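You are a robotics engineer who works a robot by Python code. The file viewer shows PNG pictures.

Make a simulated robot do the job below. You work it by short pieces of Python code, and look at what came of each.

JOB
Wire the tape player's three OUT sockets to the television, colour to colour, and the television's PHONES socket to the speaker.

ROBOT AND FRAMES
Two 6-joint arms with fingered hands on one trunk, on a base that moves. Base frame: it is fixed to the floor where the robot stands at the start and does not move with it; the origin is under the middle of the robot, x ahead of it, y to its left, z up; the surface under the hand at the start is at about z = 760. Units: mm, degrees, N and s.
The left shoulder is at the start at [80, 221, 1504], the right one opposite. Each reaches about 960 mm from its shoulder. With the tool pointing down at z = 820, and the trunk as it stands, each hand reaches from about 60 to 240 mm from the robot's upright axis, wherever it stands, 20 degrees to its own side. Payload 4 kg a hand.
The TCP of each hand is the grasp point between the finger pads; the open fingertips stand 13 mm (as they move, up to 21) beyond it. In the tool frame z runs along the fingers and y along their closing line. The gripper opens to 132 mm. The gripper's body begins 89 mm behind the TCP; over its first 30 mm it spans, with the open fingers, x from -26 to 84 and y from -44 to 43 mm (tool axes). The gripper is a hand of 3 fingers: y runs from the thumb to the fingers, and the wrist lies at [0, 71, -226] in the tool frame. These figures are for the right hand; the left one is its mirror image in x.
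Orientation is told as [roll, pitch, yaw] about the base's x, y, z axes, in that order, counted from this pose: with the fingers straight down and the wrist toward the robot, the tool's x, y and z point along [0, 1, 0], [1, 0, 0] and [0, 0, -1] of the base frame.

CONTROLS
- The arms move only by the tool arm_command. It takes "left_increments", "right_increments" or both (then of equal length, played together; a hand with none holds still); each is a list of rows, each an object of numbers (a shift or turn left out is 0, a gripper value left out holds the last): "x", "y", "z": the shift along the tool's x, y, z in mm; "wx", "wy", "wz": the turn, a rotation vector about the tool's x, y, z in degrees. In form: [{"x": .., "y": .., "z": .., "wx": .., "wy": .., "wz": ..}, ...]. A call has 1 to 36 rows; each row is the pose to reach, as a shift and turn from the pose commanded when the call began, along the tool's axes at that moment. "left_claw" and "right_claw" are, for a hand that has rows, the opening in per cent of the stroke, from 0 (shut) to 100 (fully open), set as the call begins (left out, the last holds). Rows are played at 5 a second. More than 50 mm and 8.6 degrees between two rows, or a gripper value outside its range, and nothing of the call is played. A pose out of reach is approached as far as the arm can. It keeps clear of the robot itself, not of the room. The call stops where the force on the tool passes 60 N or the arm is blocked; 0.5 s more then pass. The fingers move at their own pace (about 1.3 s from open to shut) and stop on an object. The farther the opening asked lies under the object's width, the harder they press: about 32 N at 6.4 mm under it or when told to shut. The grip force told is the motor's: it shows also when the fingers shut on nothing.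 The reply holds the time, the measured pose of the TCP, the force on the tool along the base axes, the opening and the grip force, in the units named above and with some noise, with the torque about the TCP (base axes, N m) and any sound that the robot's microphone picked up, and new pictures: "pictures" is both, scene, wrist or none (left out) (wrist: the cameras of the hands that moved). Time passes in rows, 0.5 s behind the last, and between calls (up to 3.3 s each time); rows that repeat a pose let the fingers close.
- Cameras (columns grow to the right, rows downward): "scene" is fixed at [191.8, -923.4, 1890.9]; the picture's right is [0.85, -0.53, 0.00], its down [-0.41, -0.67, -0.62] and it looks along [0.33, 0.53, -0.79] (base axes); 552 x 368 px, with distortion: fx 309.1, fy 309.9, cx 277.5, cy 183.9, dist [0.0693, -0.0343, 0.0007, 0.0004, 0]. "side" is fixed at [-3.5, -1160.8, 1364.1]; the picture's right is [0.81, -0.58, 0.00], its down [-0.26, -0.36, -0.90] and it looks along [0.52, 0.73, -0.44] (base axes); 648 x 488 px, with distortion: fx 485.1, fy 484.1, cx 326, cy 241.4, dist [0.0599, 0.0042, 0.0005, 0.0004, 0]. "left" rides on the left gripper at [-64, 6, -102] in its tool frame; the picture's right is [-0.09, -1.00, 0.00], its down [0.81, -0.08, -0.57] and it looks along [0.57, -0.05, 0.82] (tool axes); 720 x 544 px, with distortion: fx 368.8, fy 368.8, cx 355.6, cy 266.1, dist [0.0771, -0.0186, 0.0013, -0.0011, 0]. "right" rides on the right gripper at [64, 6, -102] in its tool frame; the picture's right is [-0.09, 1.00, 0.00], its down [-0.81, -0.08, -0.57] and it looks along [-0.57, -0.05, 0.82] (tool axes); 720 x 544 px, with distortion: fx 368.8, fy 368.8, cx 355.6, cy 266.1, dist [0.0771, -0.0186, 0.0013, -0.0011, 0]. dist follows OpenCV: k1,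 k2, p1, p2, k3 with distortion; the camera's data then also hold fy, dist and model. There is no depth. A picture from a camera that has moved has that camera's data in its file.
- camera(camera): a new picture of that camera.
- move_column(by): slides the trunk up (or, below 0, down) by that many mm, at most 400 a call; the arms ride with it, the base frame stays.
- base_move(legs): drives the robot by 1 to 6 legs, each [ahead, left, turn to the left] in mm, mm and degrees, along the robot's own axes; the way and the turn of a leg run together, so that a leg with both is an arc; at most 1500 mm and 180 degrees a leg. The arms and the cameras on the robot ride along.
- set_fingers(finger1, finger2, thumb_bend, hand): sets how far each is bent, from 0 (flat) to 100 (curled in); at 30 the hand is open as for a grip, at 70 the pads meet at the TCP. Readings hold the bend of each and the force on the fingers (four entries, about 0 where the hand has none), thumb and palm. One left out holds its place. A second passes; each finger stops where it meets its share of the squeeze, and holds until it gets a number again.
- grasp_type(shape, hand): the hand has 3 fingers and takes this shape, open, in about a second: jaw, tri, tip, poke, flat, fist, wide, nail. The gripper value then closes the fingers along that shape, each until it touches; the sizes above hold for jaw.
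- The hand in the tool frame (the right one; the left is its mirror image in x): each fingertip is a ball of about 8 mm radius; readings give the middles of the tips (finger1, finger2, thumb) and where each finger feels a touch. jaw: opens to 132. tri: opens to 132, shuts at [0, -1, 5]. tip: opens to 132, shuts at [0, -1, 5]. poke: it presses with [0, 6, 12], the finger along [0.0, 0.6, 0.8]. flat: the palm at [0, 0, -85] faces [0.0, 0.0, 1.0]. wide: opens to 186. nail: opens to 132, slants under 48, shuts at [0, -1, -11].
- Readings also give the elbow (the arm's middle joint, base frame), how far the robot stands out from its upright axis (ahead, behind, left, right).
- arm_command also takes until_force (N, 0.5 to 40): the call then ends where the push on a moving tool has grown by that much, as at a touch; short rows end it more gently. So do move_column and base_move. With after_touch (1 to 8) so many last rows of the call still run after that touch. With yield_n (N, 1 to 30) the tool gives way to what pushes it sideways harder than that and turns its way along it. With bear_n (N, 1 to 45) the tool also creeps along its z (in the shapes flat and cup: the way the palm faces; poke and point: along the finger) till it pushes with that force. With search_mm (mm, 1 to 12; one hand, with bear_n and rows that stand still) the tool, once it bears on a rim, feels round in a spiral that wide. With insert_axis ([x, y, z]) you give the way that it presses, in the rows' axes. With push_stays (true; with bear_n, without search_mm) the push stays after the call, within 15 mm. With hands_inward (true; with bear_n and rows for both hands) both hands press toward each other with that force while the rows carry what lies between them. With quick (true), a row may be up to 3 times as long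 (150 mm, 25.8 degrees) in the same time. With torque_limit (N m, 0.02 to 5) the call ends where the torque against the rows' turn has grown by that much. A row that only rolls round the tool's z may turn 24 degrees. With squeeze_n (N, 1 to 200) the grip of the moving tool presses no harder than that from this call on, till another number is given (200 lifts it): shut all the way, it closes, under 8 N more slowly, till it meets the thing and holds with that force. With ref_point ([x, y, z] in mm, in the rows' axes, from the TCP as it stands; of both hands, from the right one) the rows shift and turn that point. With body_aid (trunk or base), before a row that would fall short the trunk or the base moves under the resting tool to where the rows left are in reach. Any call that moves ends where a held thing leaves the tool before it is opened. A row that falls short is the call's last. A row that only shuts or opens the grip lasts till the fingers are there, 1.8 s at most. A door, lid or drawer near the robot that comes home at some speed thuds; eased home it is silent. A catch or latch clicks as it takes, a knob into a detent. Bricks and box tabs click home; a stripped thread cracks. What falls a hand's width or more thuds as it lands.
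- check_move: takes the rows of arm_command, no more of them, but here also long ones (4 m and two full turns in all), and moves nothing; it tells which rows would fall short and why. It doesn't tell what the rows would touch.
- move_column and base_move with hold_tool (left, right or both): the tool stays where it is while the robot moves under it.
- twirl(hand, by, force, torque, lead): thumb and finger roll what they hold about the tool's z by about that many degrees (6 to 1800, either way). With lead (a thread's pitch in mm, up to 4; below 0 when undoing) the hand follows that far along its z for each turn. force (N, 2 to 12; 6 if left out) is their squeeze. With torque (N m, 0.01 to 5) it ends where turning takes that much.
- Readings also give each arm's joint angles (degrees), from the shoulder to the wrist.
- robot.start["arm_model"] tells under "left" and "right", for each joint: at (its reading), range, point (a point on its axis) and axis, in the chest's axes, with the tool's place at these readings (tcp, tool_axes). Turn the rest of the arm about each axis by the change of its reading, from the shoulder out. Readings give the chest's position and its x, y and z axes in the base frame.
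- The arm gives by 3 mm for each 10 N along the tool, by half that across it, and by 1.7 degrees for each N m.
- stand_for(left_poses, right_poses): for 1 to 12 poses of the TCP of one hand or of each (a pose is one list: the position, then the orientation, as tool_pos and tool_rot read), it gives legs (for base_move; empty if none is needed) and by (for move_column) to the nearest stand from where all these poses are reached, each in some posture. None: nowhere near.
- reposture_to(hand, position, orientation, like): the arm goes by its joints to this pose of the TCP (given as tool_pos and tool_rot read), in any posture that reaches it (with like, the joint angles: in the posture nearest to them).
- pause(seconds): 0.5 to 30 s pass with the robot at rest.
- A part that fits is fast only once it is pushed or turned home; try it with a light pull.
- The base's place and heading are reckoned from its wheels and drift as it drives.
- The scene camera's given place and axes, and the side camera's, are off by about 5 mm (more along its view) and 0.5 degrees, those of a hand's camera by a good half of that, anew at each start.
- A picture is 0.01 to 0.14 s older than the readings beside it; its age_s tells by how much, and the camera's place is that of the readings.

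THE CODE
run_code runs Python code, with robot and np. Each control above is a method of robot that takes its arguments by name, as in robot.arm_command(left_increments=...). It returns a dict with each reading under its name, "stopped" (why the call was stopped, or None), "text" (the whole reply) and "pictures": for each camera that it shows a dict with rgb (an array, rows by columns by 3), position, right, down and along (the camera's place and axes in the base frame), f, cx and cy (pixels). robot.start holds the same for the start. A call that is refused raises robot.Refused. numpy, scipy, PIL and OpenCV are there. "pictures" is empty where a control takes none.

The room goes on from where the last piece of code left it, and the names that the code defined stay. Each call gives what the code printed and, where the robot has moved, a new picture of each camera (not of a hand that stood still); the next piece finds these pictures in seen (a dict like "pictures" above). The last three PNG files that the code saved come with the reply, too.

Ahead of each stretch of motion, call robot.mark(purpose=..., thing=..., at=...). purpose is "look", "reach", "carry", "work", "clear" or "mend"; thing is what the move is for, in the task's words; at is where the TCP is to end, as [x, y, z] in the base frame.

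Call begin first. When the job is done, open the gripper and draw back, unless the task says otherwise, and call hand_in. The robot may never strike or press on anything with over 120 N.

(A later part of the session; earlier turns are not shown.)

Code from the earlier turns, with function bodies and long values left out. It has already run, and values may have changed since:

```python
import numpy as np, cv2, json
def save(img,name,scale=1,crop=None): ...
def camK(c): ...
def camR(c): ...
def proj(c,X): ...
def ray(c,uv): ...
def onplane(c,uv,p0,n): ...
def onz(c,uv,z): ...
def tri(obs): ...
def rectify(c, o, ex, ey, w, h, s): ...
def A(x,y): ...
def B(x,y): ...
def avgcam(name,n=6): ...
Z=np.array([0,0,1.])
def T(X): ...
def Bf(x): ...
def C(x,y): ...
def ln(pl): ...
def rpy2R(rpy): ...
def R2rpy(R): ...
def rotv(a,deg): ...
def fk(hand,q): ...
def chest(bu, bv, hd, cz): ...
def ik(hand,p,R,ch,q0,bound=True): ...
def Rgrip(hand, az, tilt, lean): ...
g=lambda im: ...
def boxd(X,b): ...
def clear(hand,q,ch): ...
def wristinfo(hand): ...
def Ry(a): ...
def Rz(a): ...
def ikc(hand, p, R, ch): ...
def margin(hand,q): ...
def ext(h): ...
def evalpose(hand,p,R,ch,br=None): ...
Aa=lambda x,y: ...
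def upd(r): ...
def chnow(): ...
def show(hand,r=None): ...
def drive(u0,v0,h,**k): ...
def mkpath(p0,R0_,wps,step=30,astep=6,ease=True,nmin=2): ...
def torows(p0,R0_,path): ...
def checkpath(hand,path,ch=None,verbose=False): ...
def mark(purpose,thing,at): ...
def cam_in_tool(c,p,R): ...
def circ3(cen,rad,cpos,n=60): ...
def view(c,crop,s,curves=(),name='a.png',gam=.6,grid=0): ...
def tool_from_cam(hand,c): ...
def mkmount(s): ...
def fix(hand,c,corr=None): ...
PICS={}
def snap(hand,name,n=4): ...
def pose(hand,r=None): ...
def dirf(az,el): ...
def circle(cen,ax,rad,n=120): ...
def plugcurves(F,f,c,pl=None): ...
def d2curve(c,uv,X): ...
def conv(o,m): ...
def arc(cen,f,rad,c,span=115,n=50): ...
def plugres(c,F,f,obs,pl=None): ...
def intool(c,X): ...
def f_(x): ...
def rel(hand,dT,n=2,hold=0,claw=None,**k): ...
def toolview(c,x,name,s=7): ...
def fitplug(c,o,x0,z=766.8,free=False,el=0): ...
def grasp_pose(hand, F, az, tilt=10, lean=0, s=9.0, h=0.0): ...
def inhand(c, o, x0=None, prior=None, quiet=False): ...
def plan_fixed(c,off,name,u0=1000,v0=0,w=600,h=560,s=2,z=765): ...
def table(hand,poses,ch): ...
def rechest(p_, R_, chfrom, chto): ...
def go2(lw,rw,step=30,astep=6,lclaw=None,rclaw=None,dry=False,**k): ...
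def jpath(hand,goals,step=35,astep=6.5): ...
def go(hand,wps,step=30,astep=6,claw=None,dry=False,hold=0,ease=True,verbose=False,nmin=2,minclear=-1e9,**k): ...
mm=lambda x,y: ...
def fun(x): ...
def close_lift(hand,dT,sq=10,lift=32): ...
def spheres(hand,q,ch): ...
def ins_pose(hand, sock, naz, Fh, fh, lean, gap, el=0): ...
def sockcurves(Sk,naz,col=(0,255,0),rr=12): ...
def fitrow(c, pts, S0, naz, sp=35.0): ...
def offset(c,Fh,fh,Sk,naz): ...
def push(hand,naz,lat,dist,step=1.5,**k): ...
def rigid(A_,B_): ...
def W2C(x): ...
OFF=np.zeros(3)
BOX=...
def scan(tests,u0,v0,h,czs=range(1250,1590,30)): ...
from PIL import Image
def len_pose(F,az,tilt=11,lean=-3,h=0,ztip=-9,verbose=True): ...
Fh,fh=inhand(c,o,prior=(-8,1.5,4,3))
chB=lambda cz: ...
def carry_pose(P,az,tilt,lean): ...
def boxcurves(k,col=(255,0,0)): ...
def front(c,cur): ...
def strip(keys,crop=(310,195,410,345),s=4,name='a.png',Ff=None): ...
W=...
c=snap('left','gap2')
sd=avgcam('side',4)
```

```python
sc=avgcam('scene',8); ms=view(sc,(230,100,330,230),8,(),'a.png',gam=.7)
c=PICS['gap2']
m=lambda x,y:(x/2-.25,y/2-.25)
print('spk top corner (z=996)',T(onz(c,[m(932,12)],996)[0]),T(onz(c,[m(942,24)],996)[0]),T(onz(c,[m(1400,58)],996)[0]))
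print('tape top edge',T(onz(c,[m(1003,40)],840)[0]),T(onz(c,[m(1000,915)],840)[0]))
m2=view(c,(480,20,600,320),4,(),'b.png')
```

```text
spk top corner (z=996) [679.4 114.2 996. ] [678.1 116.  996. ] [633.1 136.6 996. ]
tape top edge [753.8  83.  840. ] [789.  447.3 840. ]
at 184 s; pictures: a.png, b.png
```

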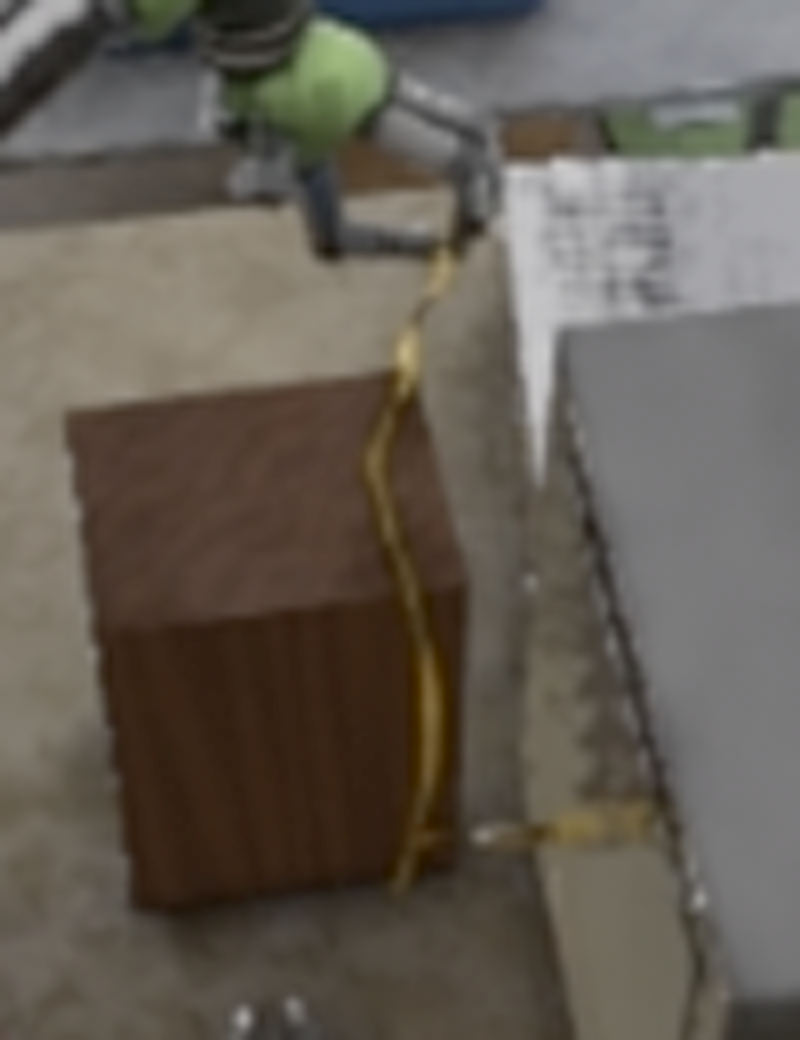

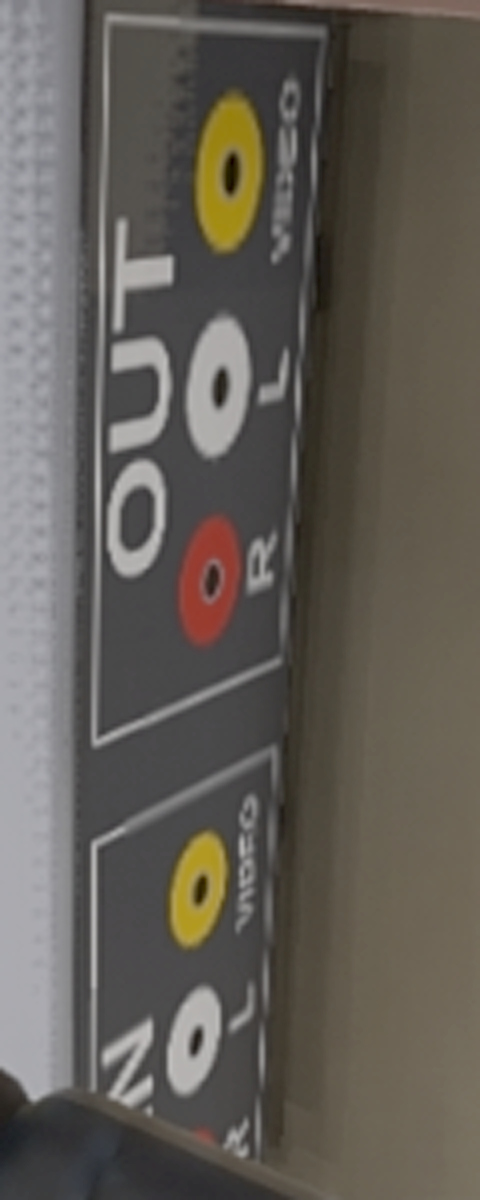

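```python
ch=chnow()
cands=[]
for P in ([750,100,1080],[760,110,1070],[745,85,1100],[775,120,1060]):
    for az_,t_,l_ in ((75,10,-58),(90,15,-60),(105,15,-60),(60,20,-55)):
        cands.append((str((P,az_,t_,l_)),np.array(P,float),Rgrip('left',az_,t_,l_)))
table('left',cands,ch)
print(T(c['position']))
Sy=fitrow(c,{0:m2(231,174),-1:m2(220,387),-2:m2(212,580)},[752,118,801],-5.5)
```

```text
([750, 100, 1080], 75, 10, -58) [ 59.1   1.6   0.  114.2   3.  -97.  -24.7] m 18 D 454 (38.5, 'tv', 'dip')
   ([750, 100, 1080], 90, 15, -60) [ 49.9  -0.5   0.  115.2  -8.4 -94.3   0.5] m 21 D 449 (26.9, 'tv', 'cam')
   ([750, 100, 1080], 105, 15, -60) [ 43.8   1.9   0.  112.5 -15.2 -98.   19.5] m 17 D 462 (4.7, 'tv', 'cam')
   ([750, 100, 1080], 60, 20, -55) [ 58.7   1.9   0.  114.1  -0.7 -96.1 -33.1] m 19 D 454 (34.1, 'tv', 'dip')
   ([760, 110, 1070], 75, 10, -58) [ 60.    3.    0.  110.8   3.3 -95.1 -25.7] m 20 D 470 (39.4, 'spk', 'thumbknuckle')
   ([760, 110, 1070], 90, 15, -60) [ 51.2   0.8   0.  112.1  -7.9 -92.3  -0.4] m 23 D 464 (14.4, 'tv', 'cam')
   ([760, 110, 1070], 105, 15, -60) [ 45.2   3.    0.  109.5 -14.7 -95.8  18.8] m 19 D 477 (-9.4, 'tv', 'cam')
   ([760, 110, 1070], 60, 20, -55) [ 59.7   3.3   0.  110.8  -0.4 -94.1 -34. ] m 21 D 470 (42.3, 'spk', 'thumbknuckle')
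   ([745, 85, 1100], 75, 10, -58) [  57.1    1.4    0.   118.     2.4 -100.5  -22.7] m 14 D 435 (33.7, 'tv', 'dip')
   ([745, 85, 1100], 90, 15, -60) [ 47.7  -0.4   0.  118.7  -9.2 -98.1   2. ] m 17 D 431 (32.9, 'tv', 'dip')
   ([745, 85, 1100], 105, 15, -60) [  41.5    2.2    0.   115.7  -16.  -101.9   20.5] m 13 D 446 (24.0, 'tv', 'thumbdip')
   ([745, 85, 1100], 60, 20, -55) [ 56.7   1.7   0.  117.9  -1.4 -99.8 -31.4] m 15 D 435 (29.4, 'tv', 'dip')
   ([775, 120, 1060], 75, 10, -58) [ 60.6   5.1   0.  106.6   3.5 -93.  -26.4] m 22 D 490 (27.8, 'tv', 'cam')
   ([775, 120, 1060], 90, 15, -60) [ 52.2   2.8   0.  108.   -7.5 -90.1  -1.1] m 25 D 483 (-1.3, 'tv', 'cam')
   ([775, 120, 1060], 105, 15, -60) [ 46.4   5.    0.  105.4 -14.3 -93.5  18.1] m 22 D 495 (-21.3, 'tv', 'cam')
   ([775, 120, 1060], 60, 20, -55) [ 60.3   5.4   0.  106.5  -0.2 -92.  -34.6] m 23 D 490 (36.1, 'tv', 'cam')
[ 614.7  145.9 1098.8]
socket [752.5 108.6 796.4] res [0.2, -0.0, 0.1, 0.1, -0.3, -0.0]
at 184 s; pictures: none, as the robot has not moved
```

```python
mark('mend','yellow cord caught on the speaker top',[748,88,1098])
W=[([735,140,1062],Rgrip('left',76,6,-55)),([750,90,1098],Rgrip('left',92,12,-60))]
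go('left',W,step=14,astep=5,minclear=10,hold=1)
c=snap('left','gap3')
sd=avgcam('side',4); view(sd,(240,90,400,320),5,(),'b.png',gam=.8);
sc=avgcam('scene',8); ms=view(sc,(230,100,330,240),8,(),'a.png',gam=.7)
```

```text
path n 11 margin 10.7 Dmax 514 clear (36.5, 'tv', 'dip') maxdq 6.8 end q [ 49.3   0.4   0.  117.7  -7.  -97.9   0.7]
t 186.2 stop: None | T pos [ 749.9   91.3 1098.7] F(T) [-0.1  0.2  0.1] M [-0.03, 0.04, 0.04] open 7.5 grip 9.2
   q [50.1, -0.1, 0.0, 118.6, -6.7, -97.9, -0.5] tips [[-11.5, 11.3, -10.7], [12.2, 10.8, -11.7], [-0.7, -12.7, -12.9]] ff [3.8, 3.7, 0.0, 0.0, 7.2, 0.1] bend [73.0, 73.0, 55.0]
   > left_touch: [[-9.8, 5.4, -8.9], [11.0, 5.7, -8.6], [-0.2, -5.6, -10.3]]
   > left joints allow a turn about the tool's z of: [170.0, -170.0]
at 186 s; pictures: scene, left, side, b.png, a.png
```

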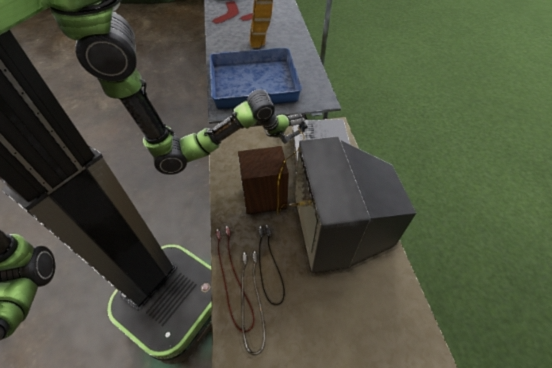

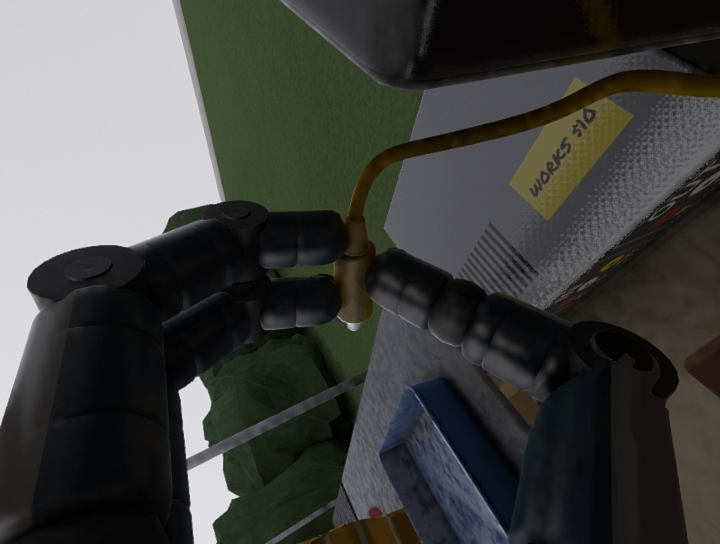

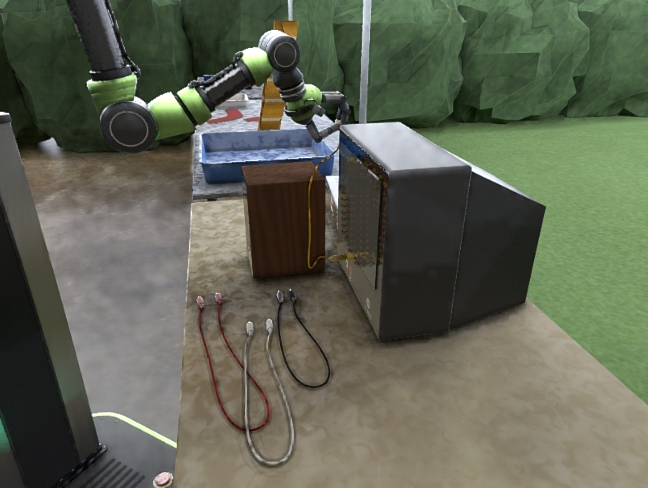

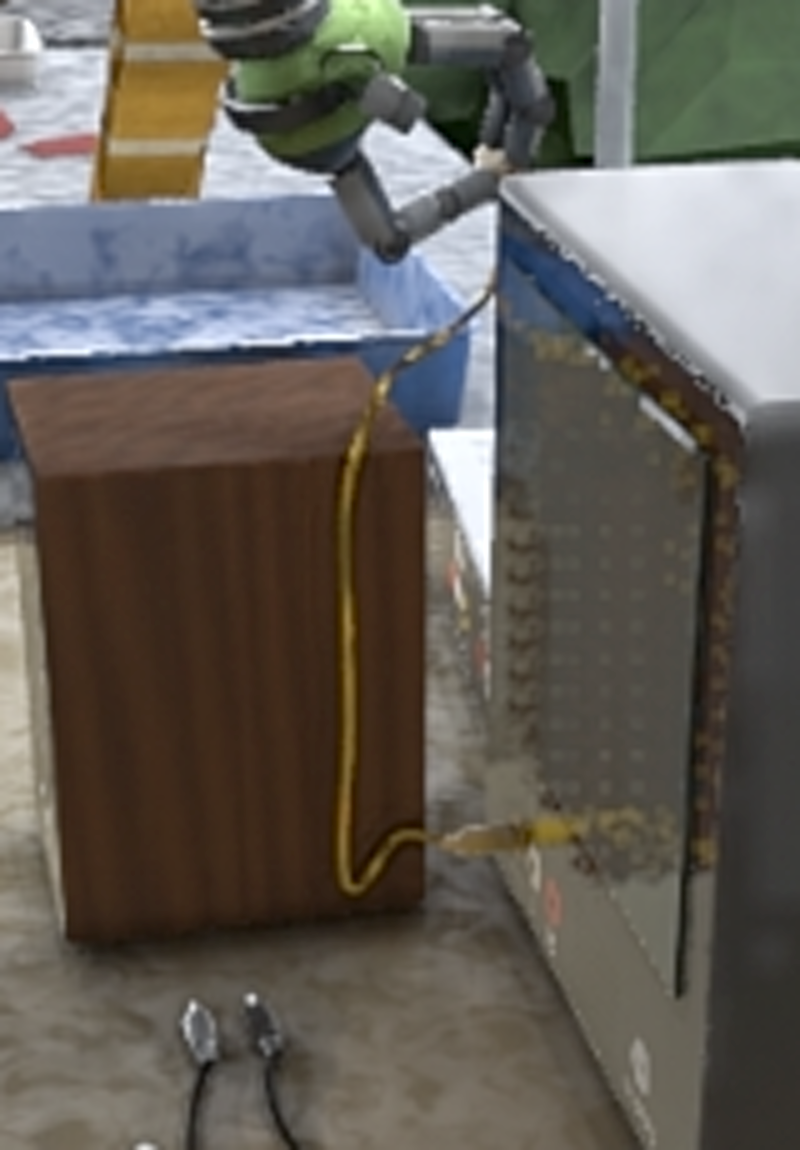

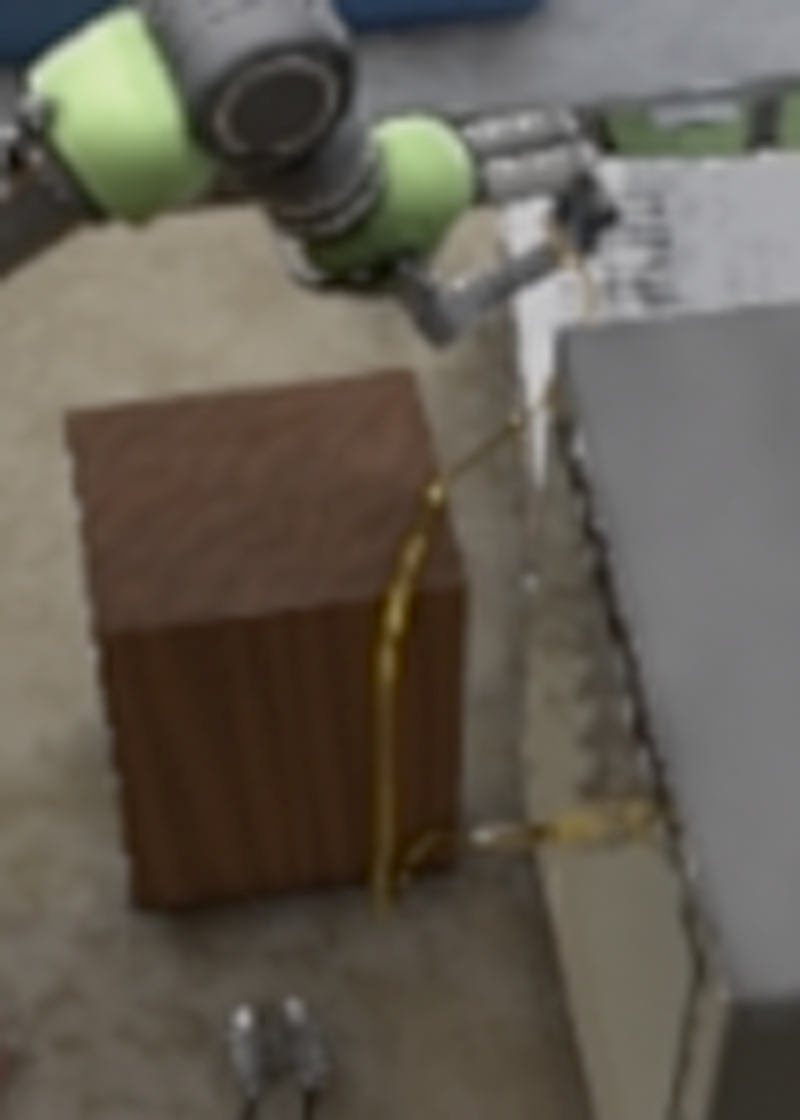

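```python
W=[([712,62,1085],Rgrip('left',98,8,-58)),([696,15,1068],Rgrip('left',106,4,-56)),([695,-50,1052],Rgrip('left',116,2,-53)),([695,-72,1040],Rgrip('left',122,2,-50))]
w=go('left',W,step=16,astep=5,dry=True,verbose=True)
```

```text
0 [ 742.    86.7 1097.8] [ 49.1  -0.7   0.  119.   -6.9 -98.4   1. ] 430 (33.9, 'tv', 'dip')
1 [ 730.    78.9 1093.5] [ 48.   -2.4   0.  120.4  -7.  -99.    3. ] 423 (25.6, 'tv', 'dip')
2 [ 719.9   70.2 1089.1] [ 46.7  -3.8   0.  121.5  -7.1 -99.6   5.2] 417 (16.6, 'tv', 'dip')
3 [ 711.3   61.2 1084.6] [  45.2   -5.     0.   122.3   -7.2 -100.1    7.6] 413 (8.3, 'tv', 'dip')
4 [ 704.9   50.4 1079.9] [  43.2   -5.9    0.   122.7   -7.6 -100.4   10.8] 412 (4.2, 'tv', 'dip')
5 [ 700.4   37.2 1075.1] [  40.6   -6.4    0.   122.6   -7.9 -100.8   14.6] 412 (5.2, 'tv', 'dip')
6 [ 697.4   23.2 1070.5] [  38.    -6.6    0.   122.3   -8.3 -101.2   18.4] 413 (7.0, 'tv', 'dip')
7 [ 695.3    9.9 1066.6] [  35.3   -6.4    0.   121.7   -8.7 -101.8   22.4] 416 (8.5, 'tv', 'dip')
8 [ 694.4   -3.7 1063.3] [  32.5   -5.8    0.   120.8   -9.2 -102.6   26.8] 421 (8.7, 'tv', 'dip')
9 [ 694.3  -17.8 1060.4] [  29.8   -4.9    0.   119.7   -9.7 -103.5   31.2] 426 (8.1, 'tv', 'dip')
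10 [ 694.7  -31.9 1057.3] [  27.2   -3.9    0.   118.4  -10.  -104.4   35.4] 433 (7.1, 'tv', 'dip')
11 [ 695.   -45.6 1053.5] [  24.8   -2.8    0.   116.9  -10.1 -105.    39.6] 441 (6.1, 'tv', 'dip')
12 [ 695.   -58.5 1048.1] [  22.6   -1.1    0.   114.7   -9.8 -106.3   44.6] 451 (4.9, 'tv', 'dip')
13 [ 695.   -67.8 1042.7] [  21.2    0.3    0.   112.6   -9.4 -107.2   48.7] 461 (3.8, 'tv', 'dip')
14 [ 695.  -72. 1040.] [  20.6    1.     0.   111.6   -9.1 -107.5   50.6] 466 (3.3, 'tv', 'dip')
path n 15 margin 7.5 Dmax 466 clear (3.3, 'tv', 'dip') maxdq 5.1 end q [  20.6    1.     0.   111.6   -9.1 -107.5   50.6]
at 186 s; pictures: none, as the robot has not moved
```

```python
W=[([708,66,1086],Rgrip('left',98,8,-58)),([692,20,1069],Rgrip('left',106,4,-57)),([691,-45,1054],Rgrip('left',116,2,-56)),([691,-72,1042],Rgrip('left',124,2,-55))]
go('left',W,step=16,astep=5,minclear=6,hold=1)
c=snap('left','gap4')
sd=avgcam('side',4); view(sd,(240,90,400,320),5,(),'b.png',gam=.8);
sc=avgcam('scene',8); ms=view(sc,(230,100,330,240),8,(),'a.png',gam=.7)
```

```text
path n 15 margin 11.2 Dmax 465 clear (9.2, 'tv', 'dip') maxdq 6.5 end q [  17.8   -0.8    0.   112.   -13.6 -103.8   54.4]
t 189.6 stop: None | T pos [ 691.5  -70.7 1039.2] F(T) [-0.  -0.2 -0.5] M [0.01, 0.03, -0.02] open 7.5 grip 10.3
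   q [18.2, -1.2, 0.0, 112.5, -13.5, -104.1, 54.2] tips [[-11.5, 11.3, -10.7], [12.2, 10.8, -11.7], [-0.7, -12.7, -12.9]] ff [3.8, 3.4, 0.0, 0.1, 7.0, 0.0] bend [73.0, 73.0, 55.0]
   > left_touch: [[-9.7, 4.8, -8.8], [11.3, 6.2, -8.8], [0.9, -6.1, -10.8]]
   > left joints allow a turn about the tool's z of: [20.0, -110.0]
at 190 s; pictures: scene, left, side, b.png, a.png
```

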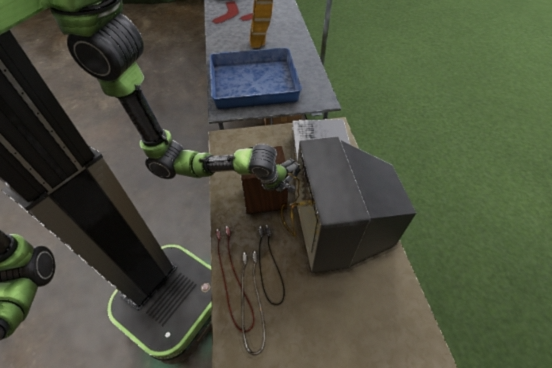

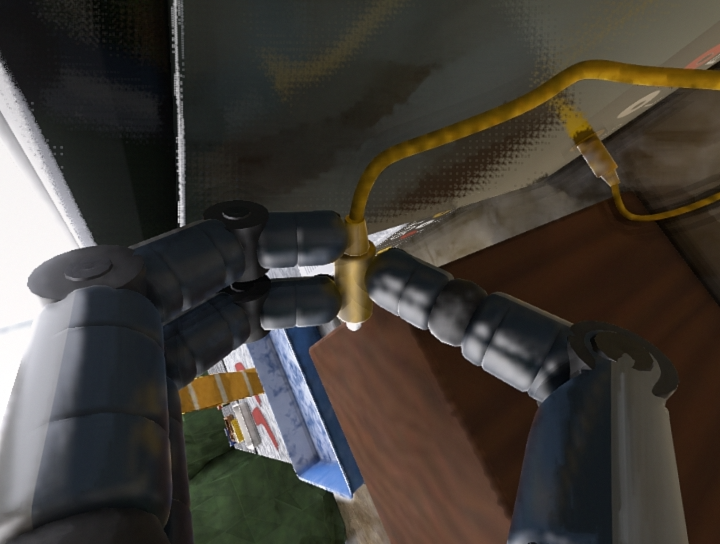

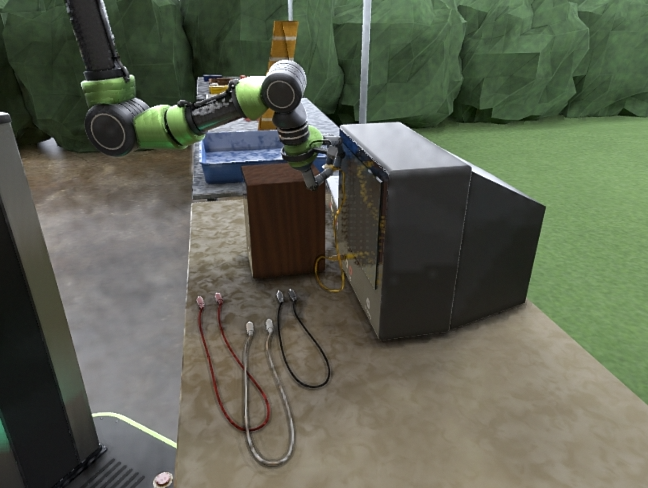

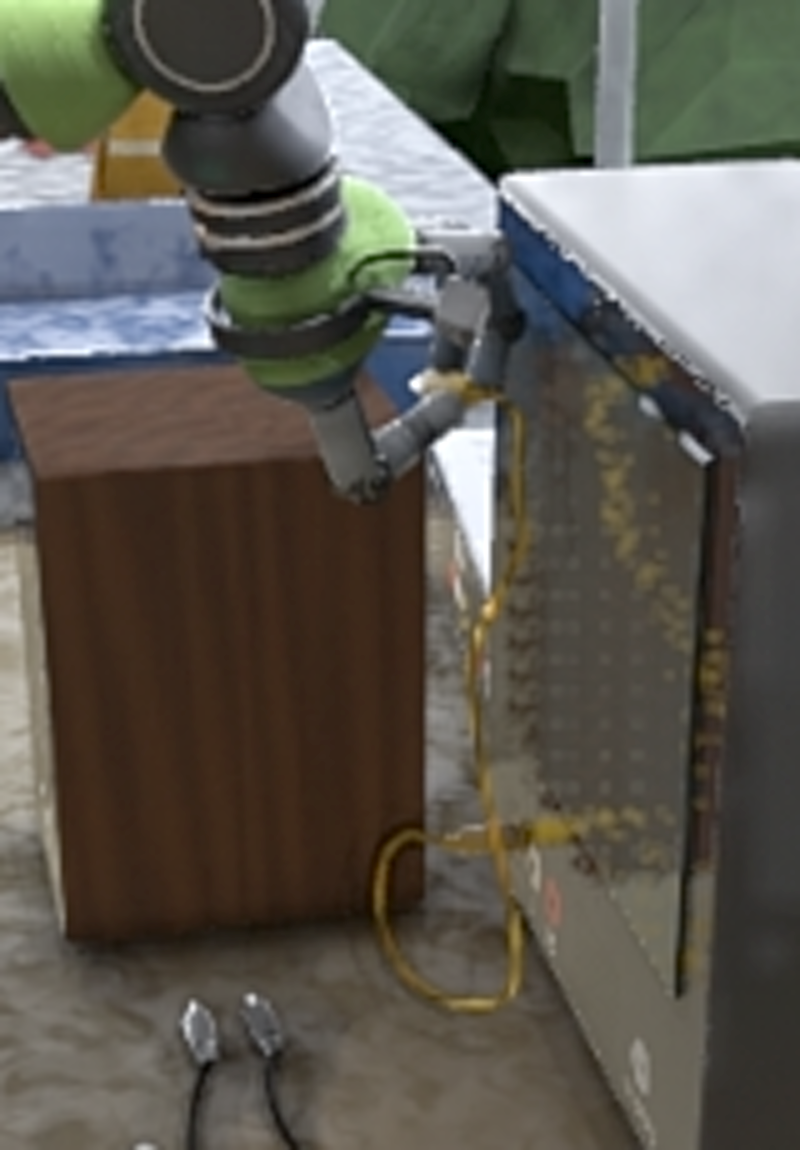

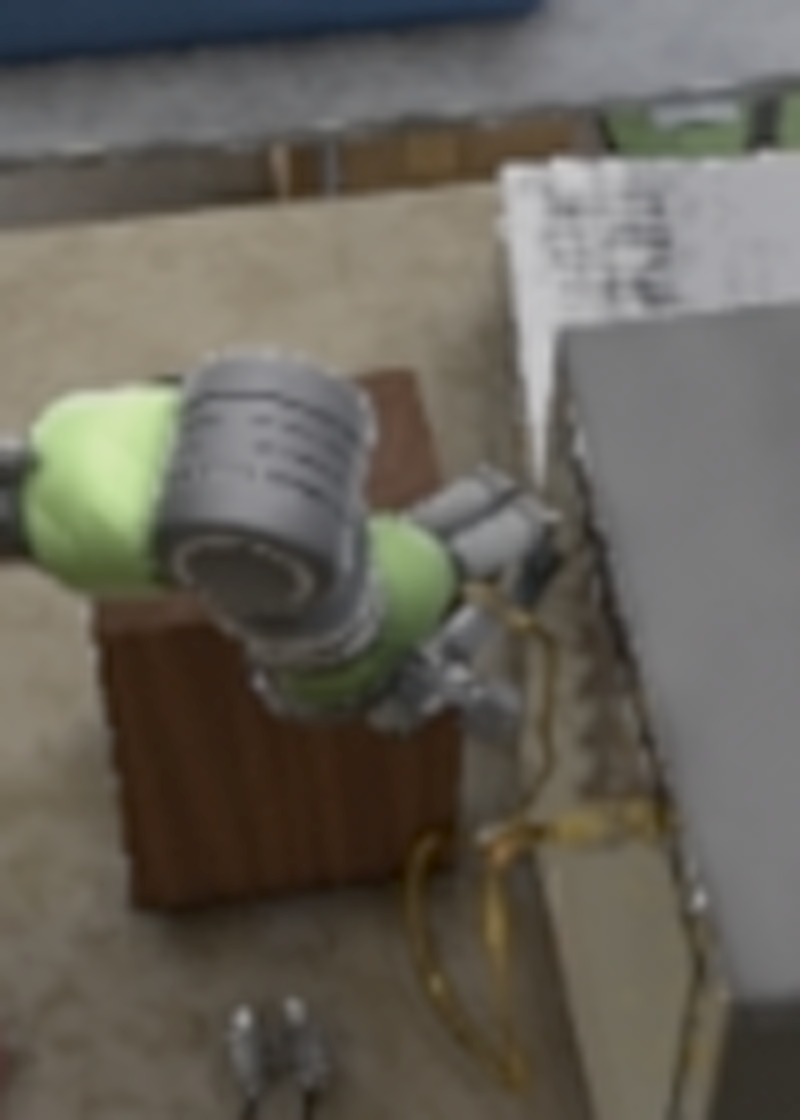

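```python
mark('carry','yellow plug to tape player OUT',[717,110,800])
W=[([692,0,1041],Rgrip('left',124,2,-55)),([695,70,1041],Rgrip('left',120,2,-55)),([712,130,1038],Rgrip('left',100,2,-53)),([718,165,1015],Rgrip('left',75,2,-48))]
go('left',W,step=18,astep=5.5,minclear=6)
c=snap('left','gap5')
sd=avgcam('side',4); view(sd,(240,90,400,320),5,(),'b.png',gam=.8);
sc=avgcam('scene',8); ms=view(sc,(230,100,330,240),8,(),'a.png',gam=.7)
```

```text
path n 19 margin 11.1 Dmax 510 clear (8.8, 'tv', 'dip') maxdq 9.2 end q [  70.5    5.9    0.   102.3    4.6 -101.5  -42.1]
t 194.1 stop: None | T pos [ 719.   165.7 1014.2] F(T) [ 0.   1.  -1.6] M [-0.01, -0.02, 0.04] open 7.6 grip 10.1
   q [71.0, 5.9, 0.0, 102.4, 4.9, -101.1, -42.2] tips [[-11.5, 11.3, -10.7], [12.2, 10.8, -11.7], [-0.7, -12.7, -12.9]] ff [3.8, 2.8, 0.0, 0.0, 6.3, 0.0] bend [73.0, 73.0, 55.0]
   > left_touch: [[-10.6, 5.2, -9.5], [11.0, 6.1, -7.6], [0.0, -5.3, -10.3]]
   > left joints allow a turn about the tool's z of: [110.0, -220.0]
at 194 s; pictures: scene, left, side, b.png, a.png
```

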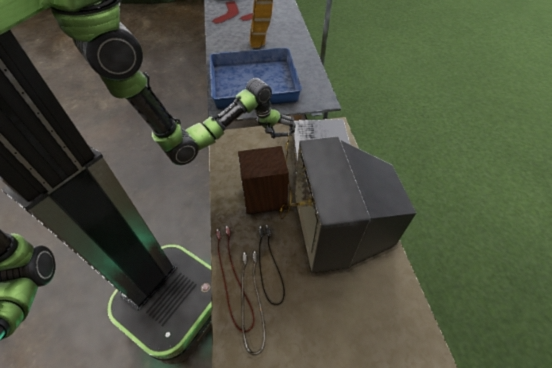

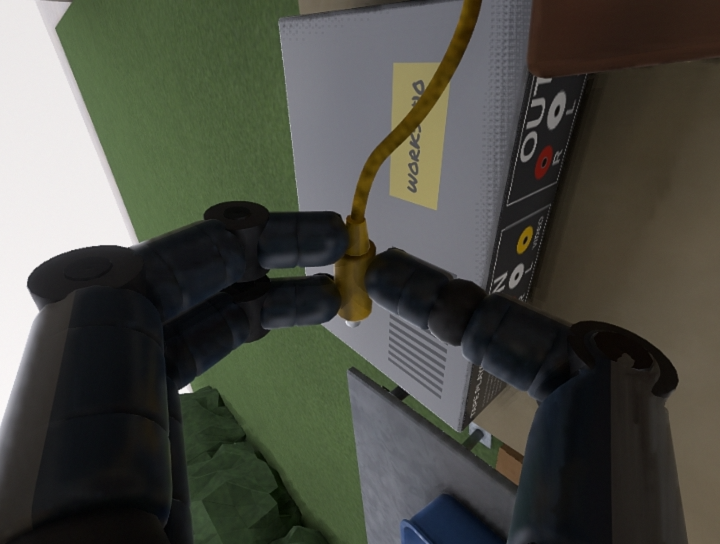

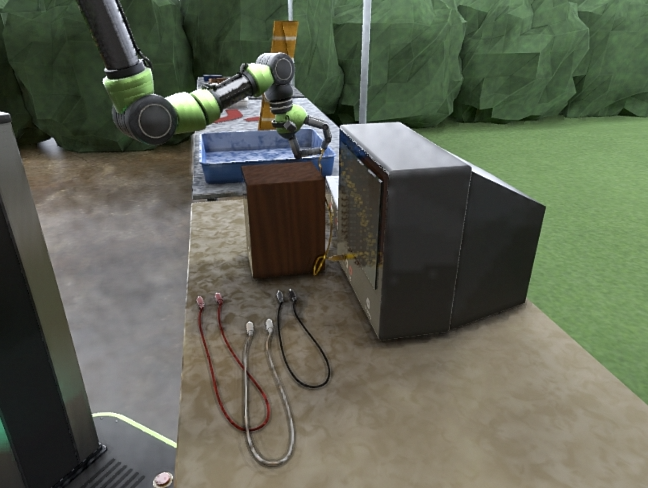

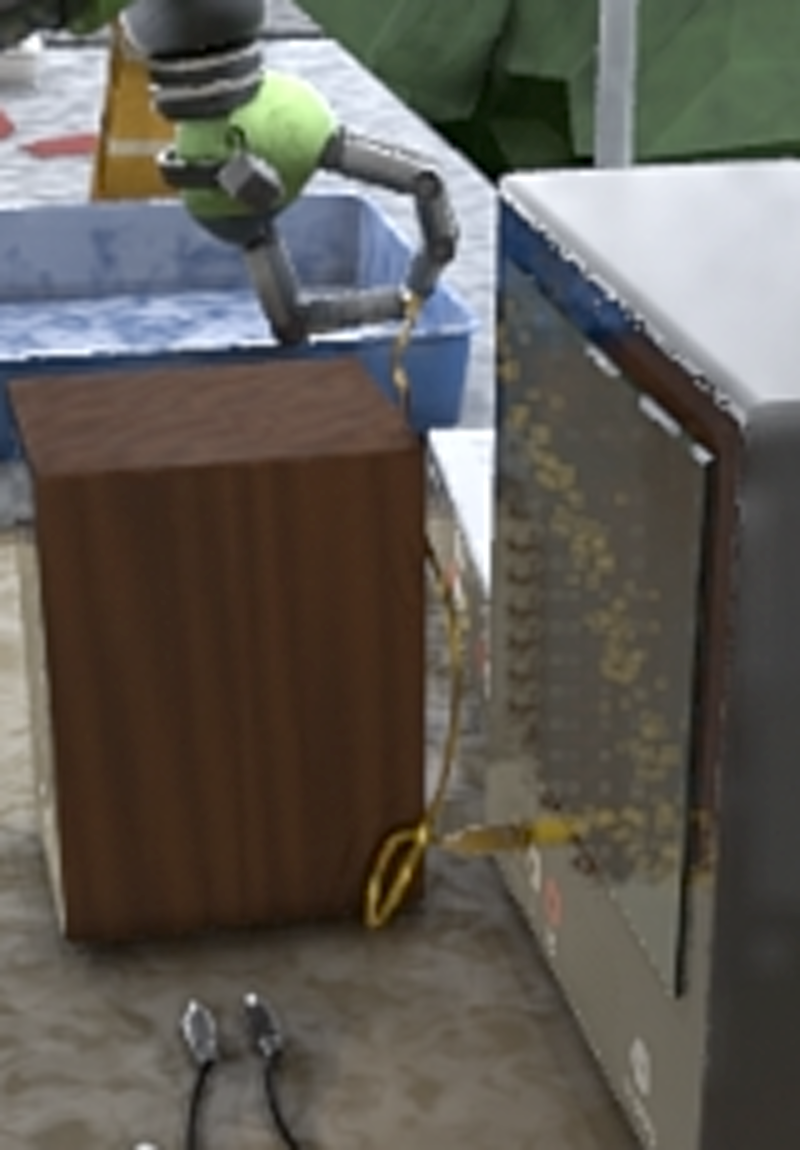

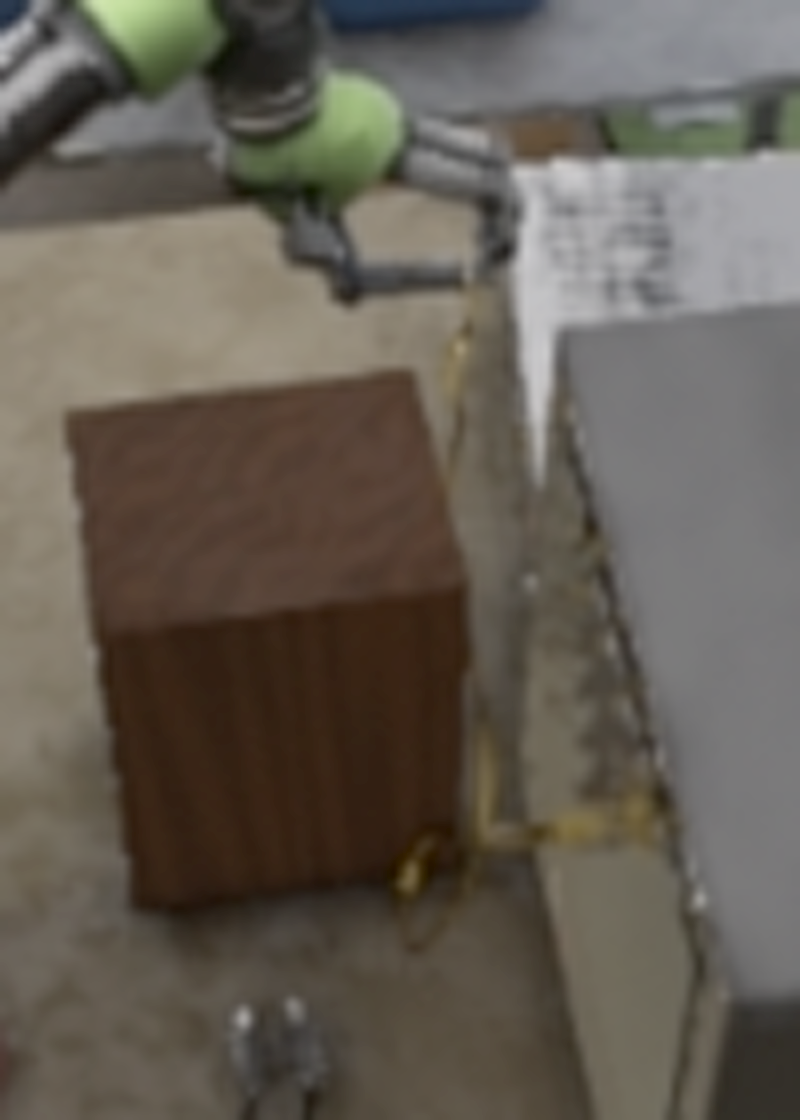

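```python
strip(['y3lift','gap1','gap4','gap5'],Ff=(Fh,fh),name='a.png')
c=PICS['gap5']
m5=view(c,(480,0,720,300),4,front(c,sockcurves(Sy,-5.5)+sockcurves(Sy+T(np.cross(Z,dirf(-5.5,0)))*35,-5.5)+sockcurves(Sy+T(np.cross(Z,dirf(-5.5,0)))*70,-5.5)),'b.png',gam=.5)
m2=view(PICS['gap2'],(440,0,720,100),4,(),'c.png',gam=.5)
print(T(c['position']))
```

```text
[ 632.5  116.  1086.7]
at 194 s; pictures: a.png, b.png, c.png
```

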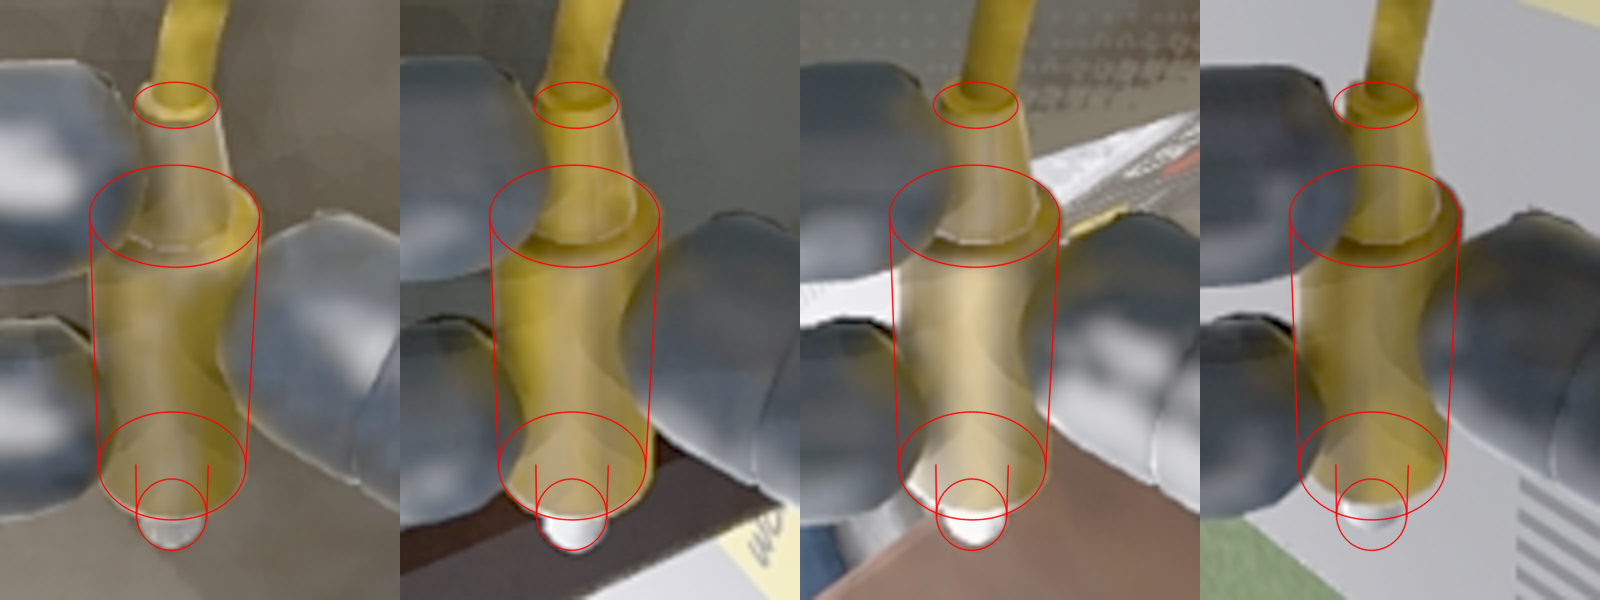

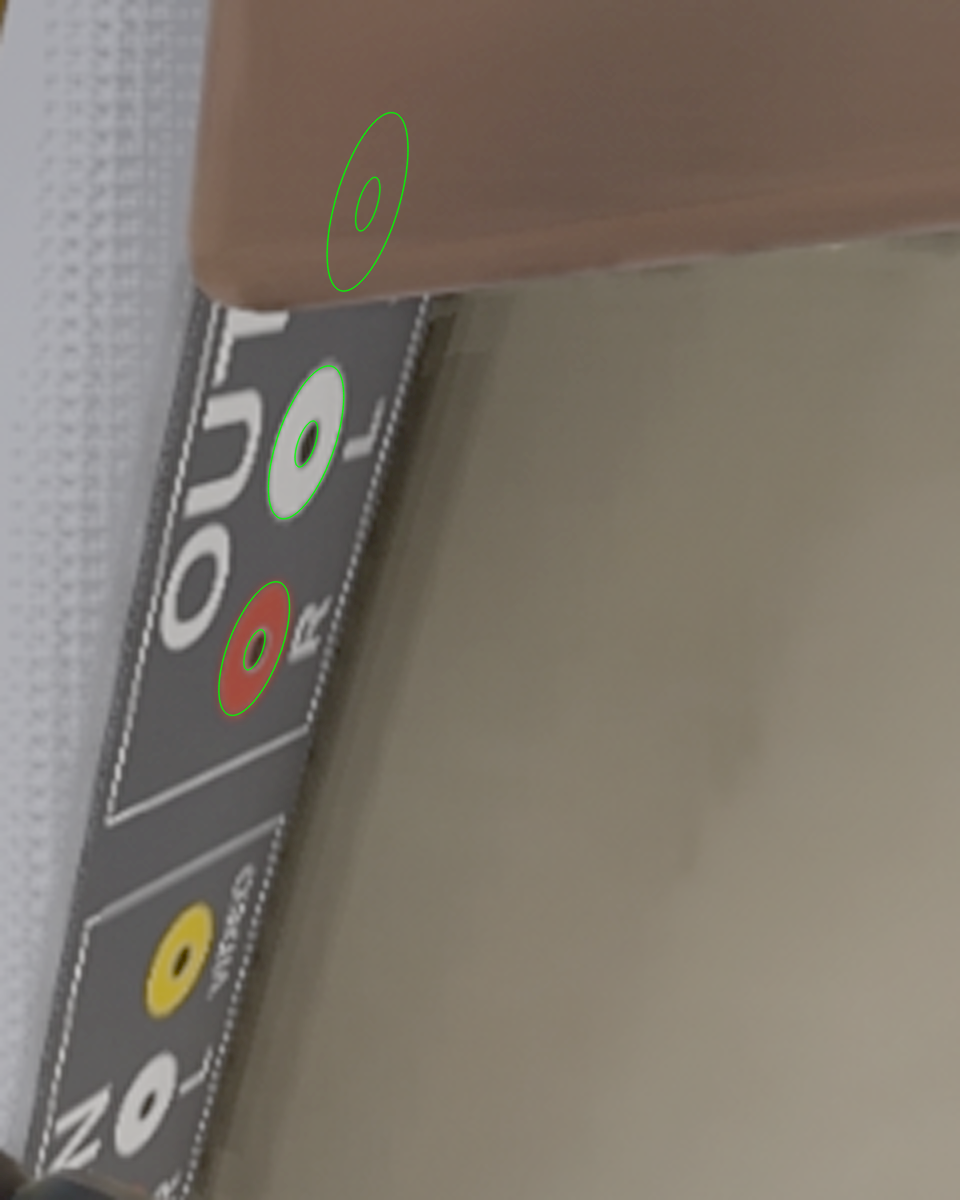

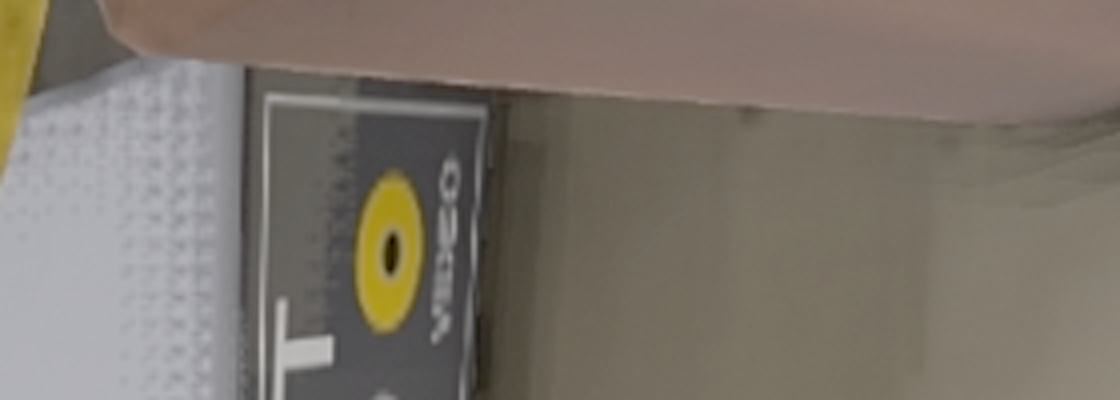

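```python
c=PICS['gap5']; c2=PICS['gap2']
print('corner gap5',[T(onz(c,[m5(*q)],996)[0]) for q in ((192,250),(212,0),(260,308),(950,232))])
print('corner gap2',[T(onz(c2,[m2(*q)],996)[0]) for q in ((103,10),(140,55))],'foot',T(onz(c2,[m2(1020,122)],762)[0]))
c=snap('left','gap5b',8)
m=view(c,(310,195,410,345),8,(),'a.png',gam=.45)
```

```text
corner gap5 [array([678.6, 114.7, 996. ]), array([679.2, 103.7, 996. ]), array([674.5, 117.9, 996. ]), array([647.8, 117.5, 996. ])]
corner gap2 [array([679.4, 113.3, 996. ]), array([677. , 116.8, 996. ])] foot [677.2 115.4 762. ]
at 194 s; pictures: a.png
```

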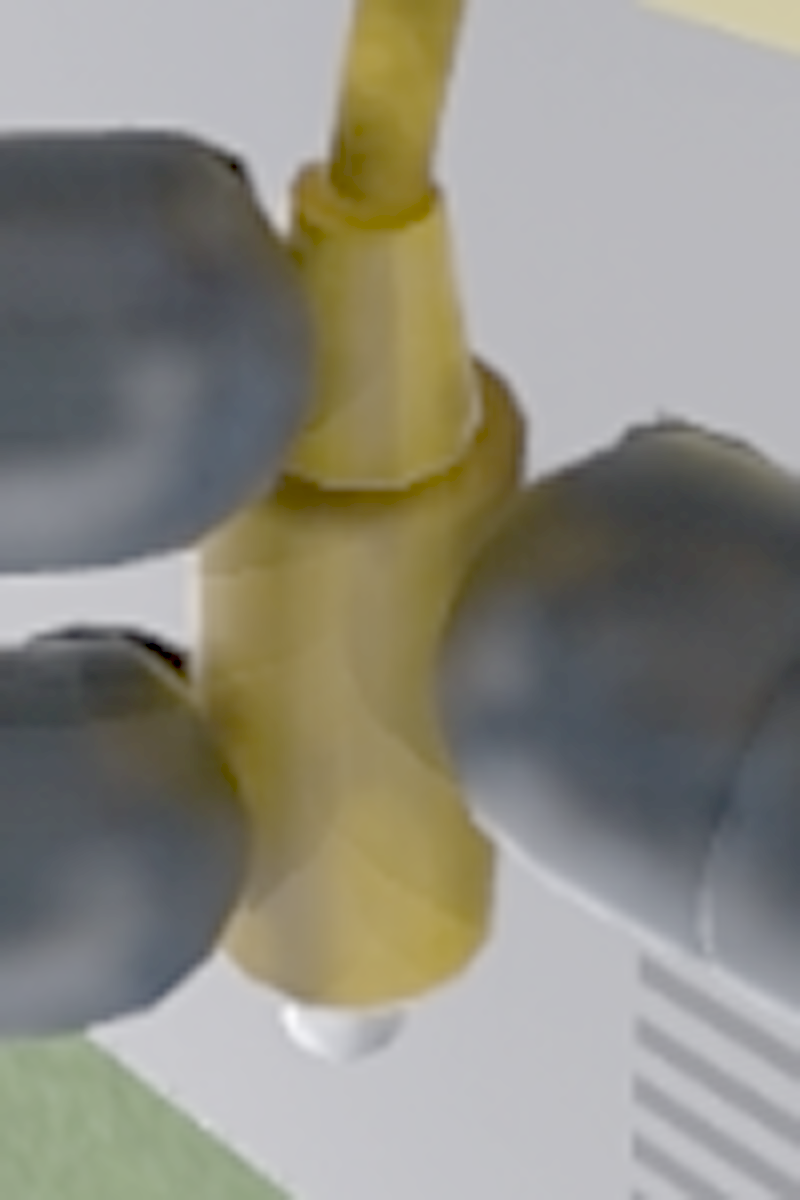

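```python
BOX['spk']=([497,-32,760],[680,118,996])
c=PICS['gap5b']
o={'S':[m(198,570),m(203,660),m(225,935),m(526,430),m(496,860),m(493,910)],'F':[m(250,975),m(290,1000),m(350,1009),m(420,998),m(470,965)],'B':[m(495,368),m(380,512),m(300,505)],'T':[m(345,1062),m(300,1045),m(390,1040)],'E':[m(293,195),m(370,228),m(440,200)]}
Fh2,fh2=inhand(c,o,prior=(-5,2,6,6))
view(c,(310,195,410,345),8,plugcurves(c['tool'][0]+c['tool'][1]@Fh2,c['tool'][1]@fh2,c),'a.png',gam=.45);
```

```text
in hand F [24.  -1.5 -0.4] yaw -4.4 pitch 4.5 zc -2.3 sd [0.5 0.1 0.5 0.2 0.4] maxres 1.83 tip [34.  -2.3  0.4]
at 194 s; pictures: a.png
```

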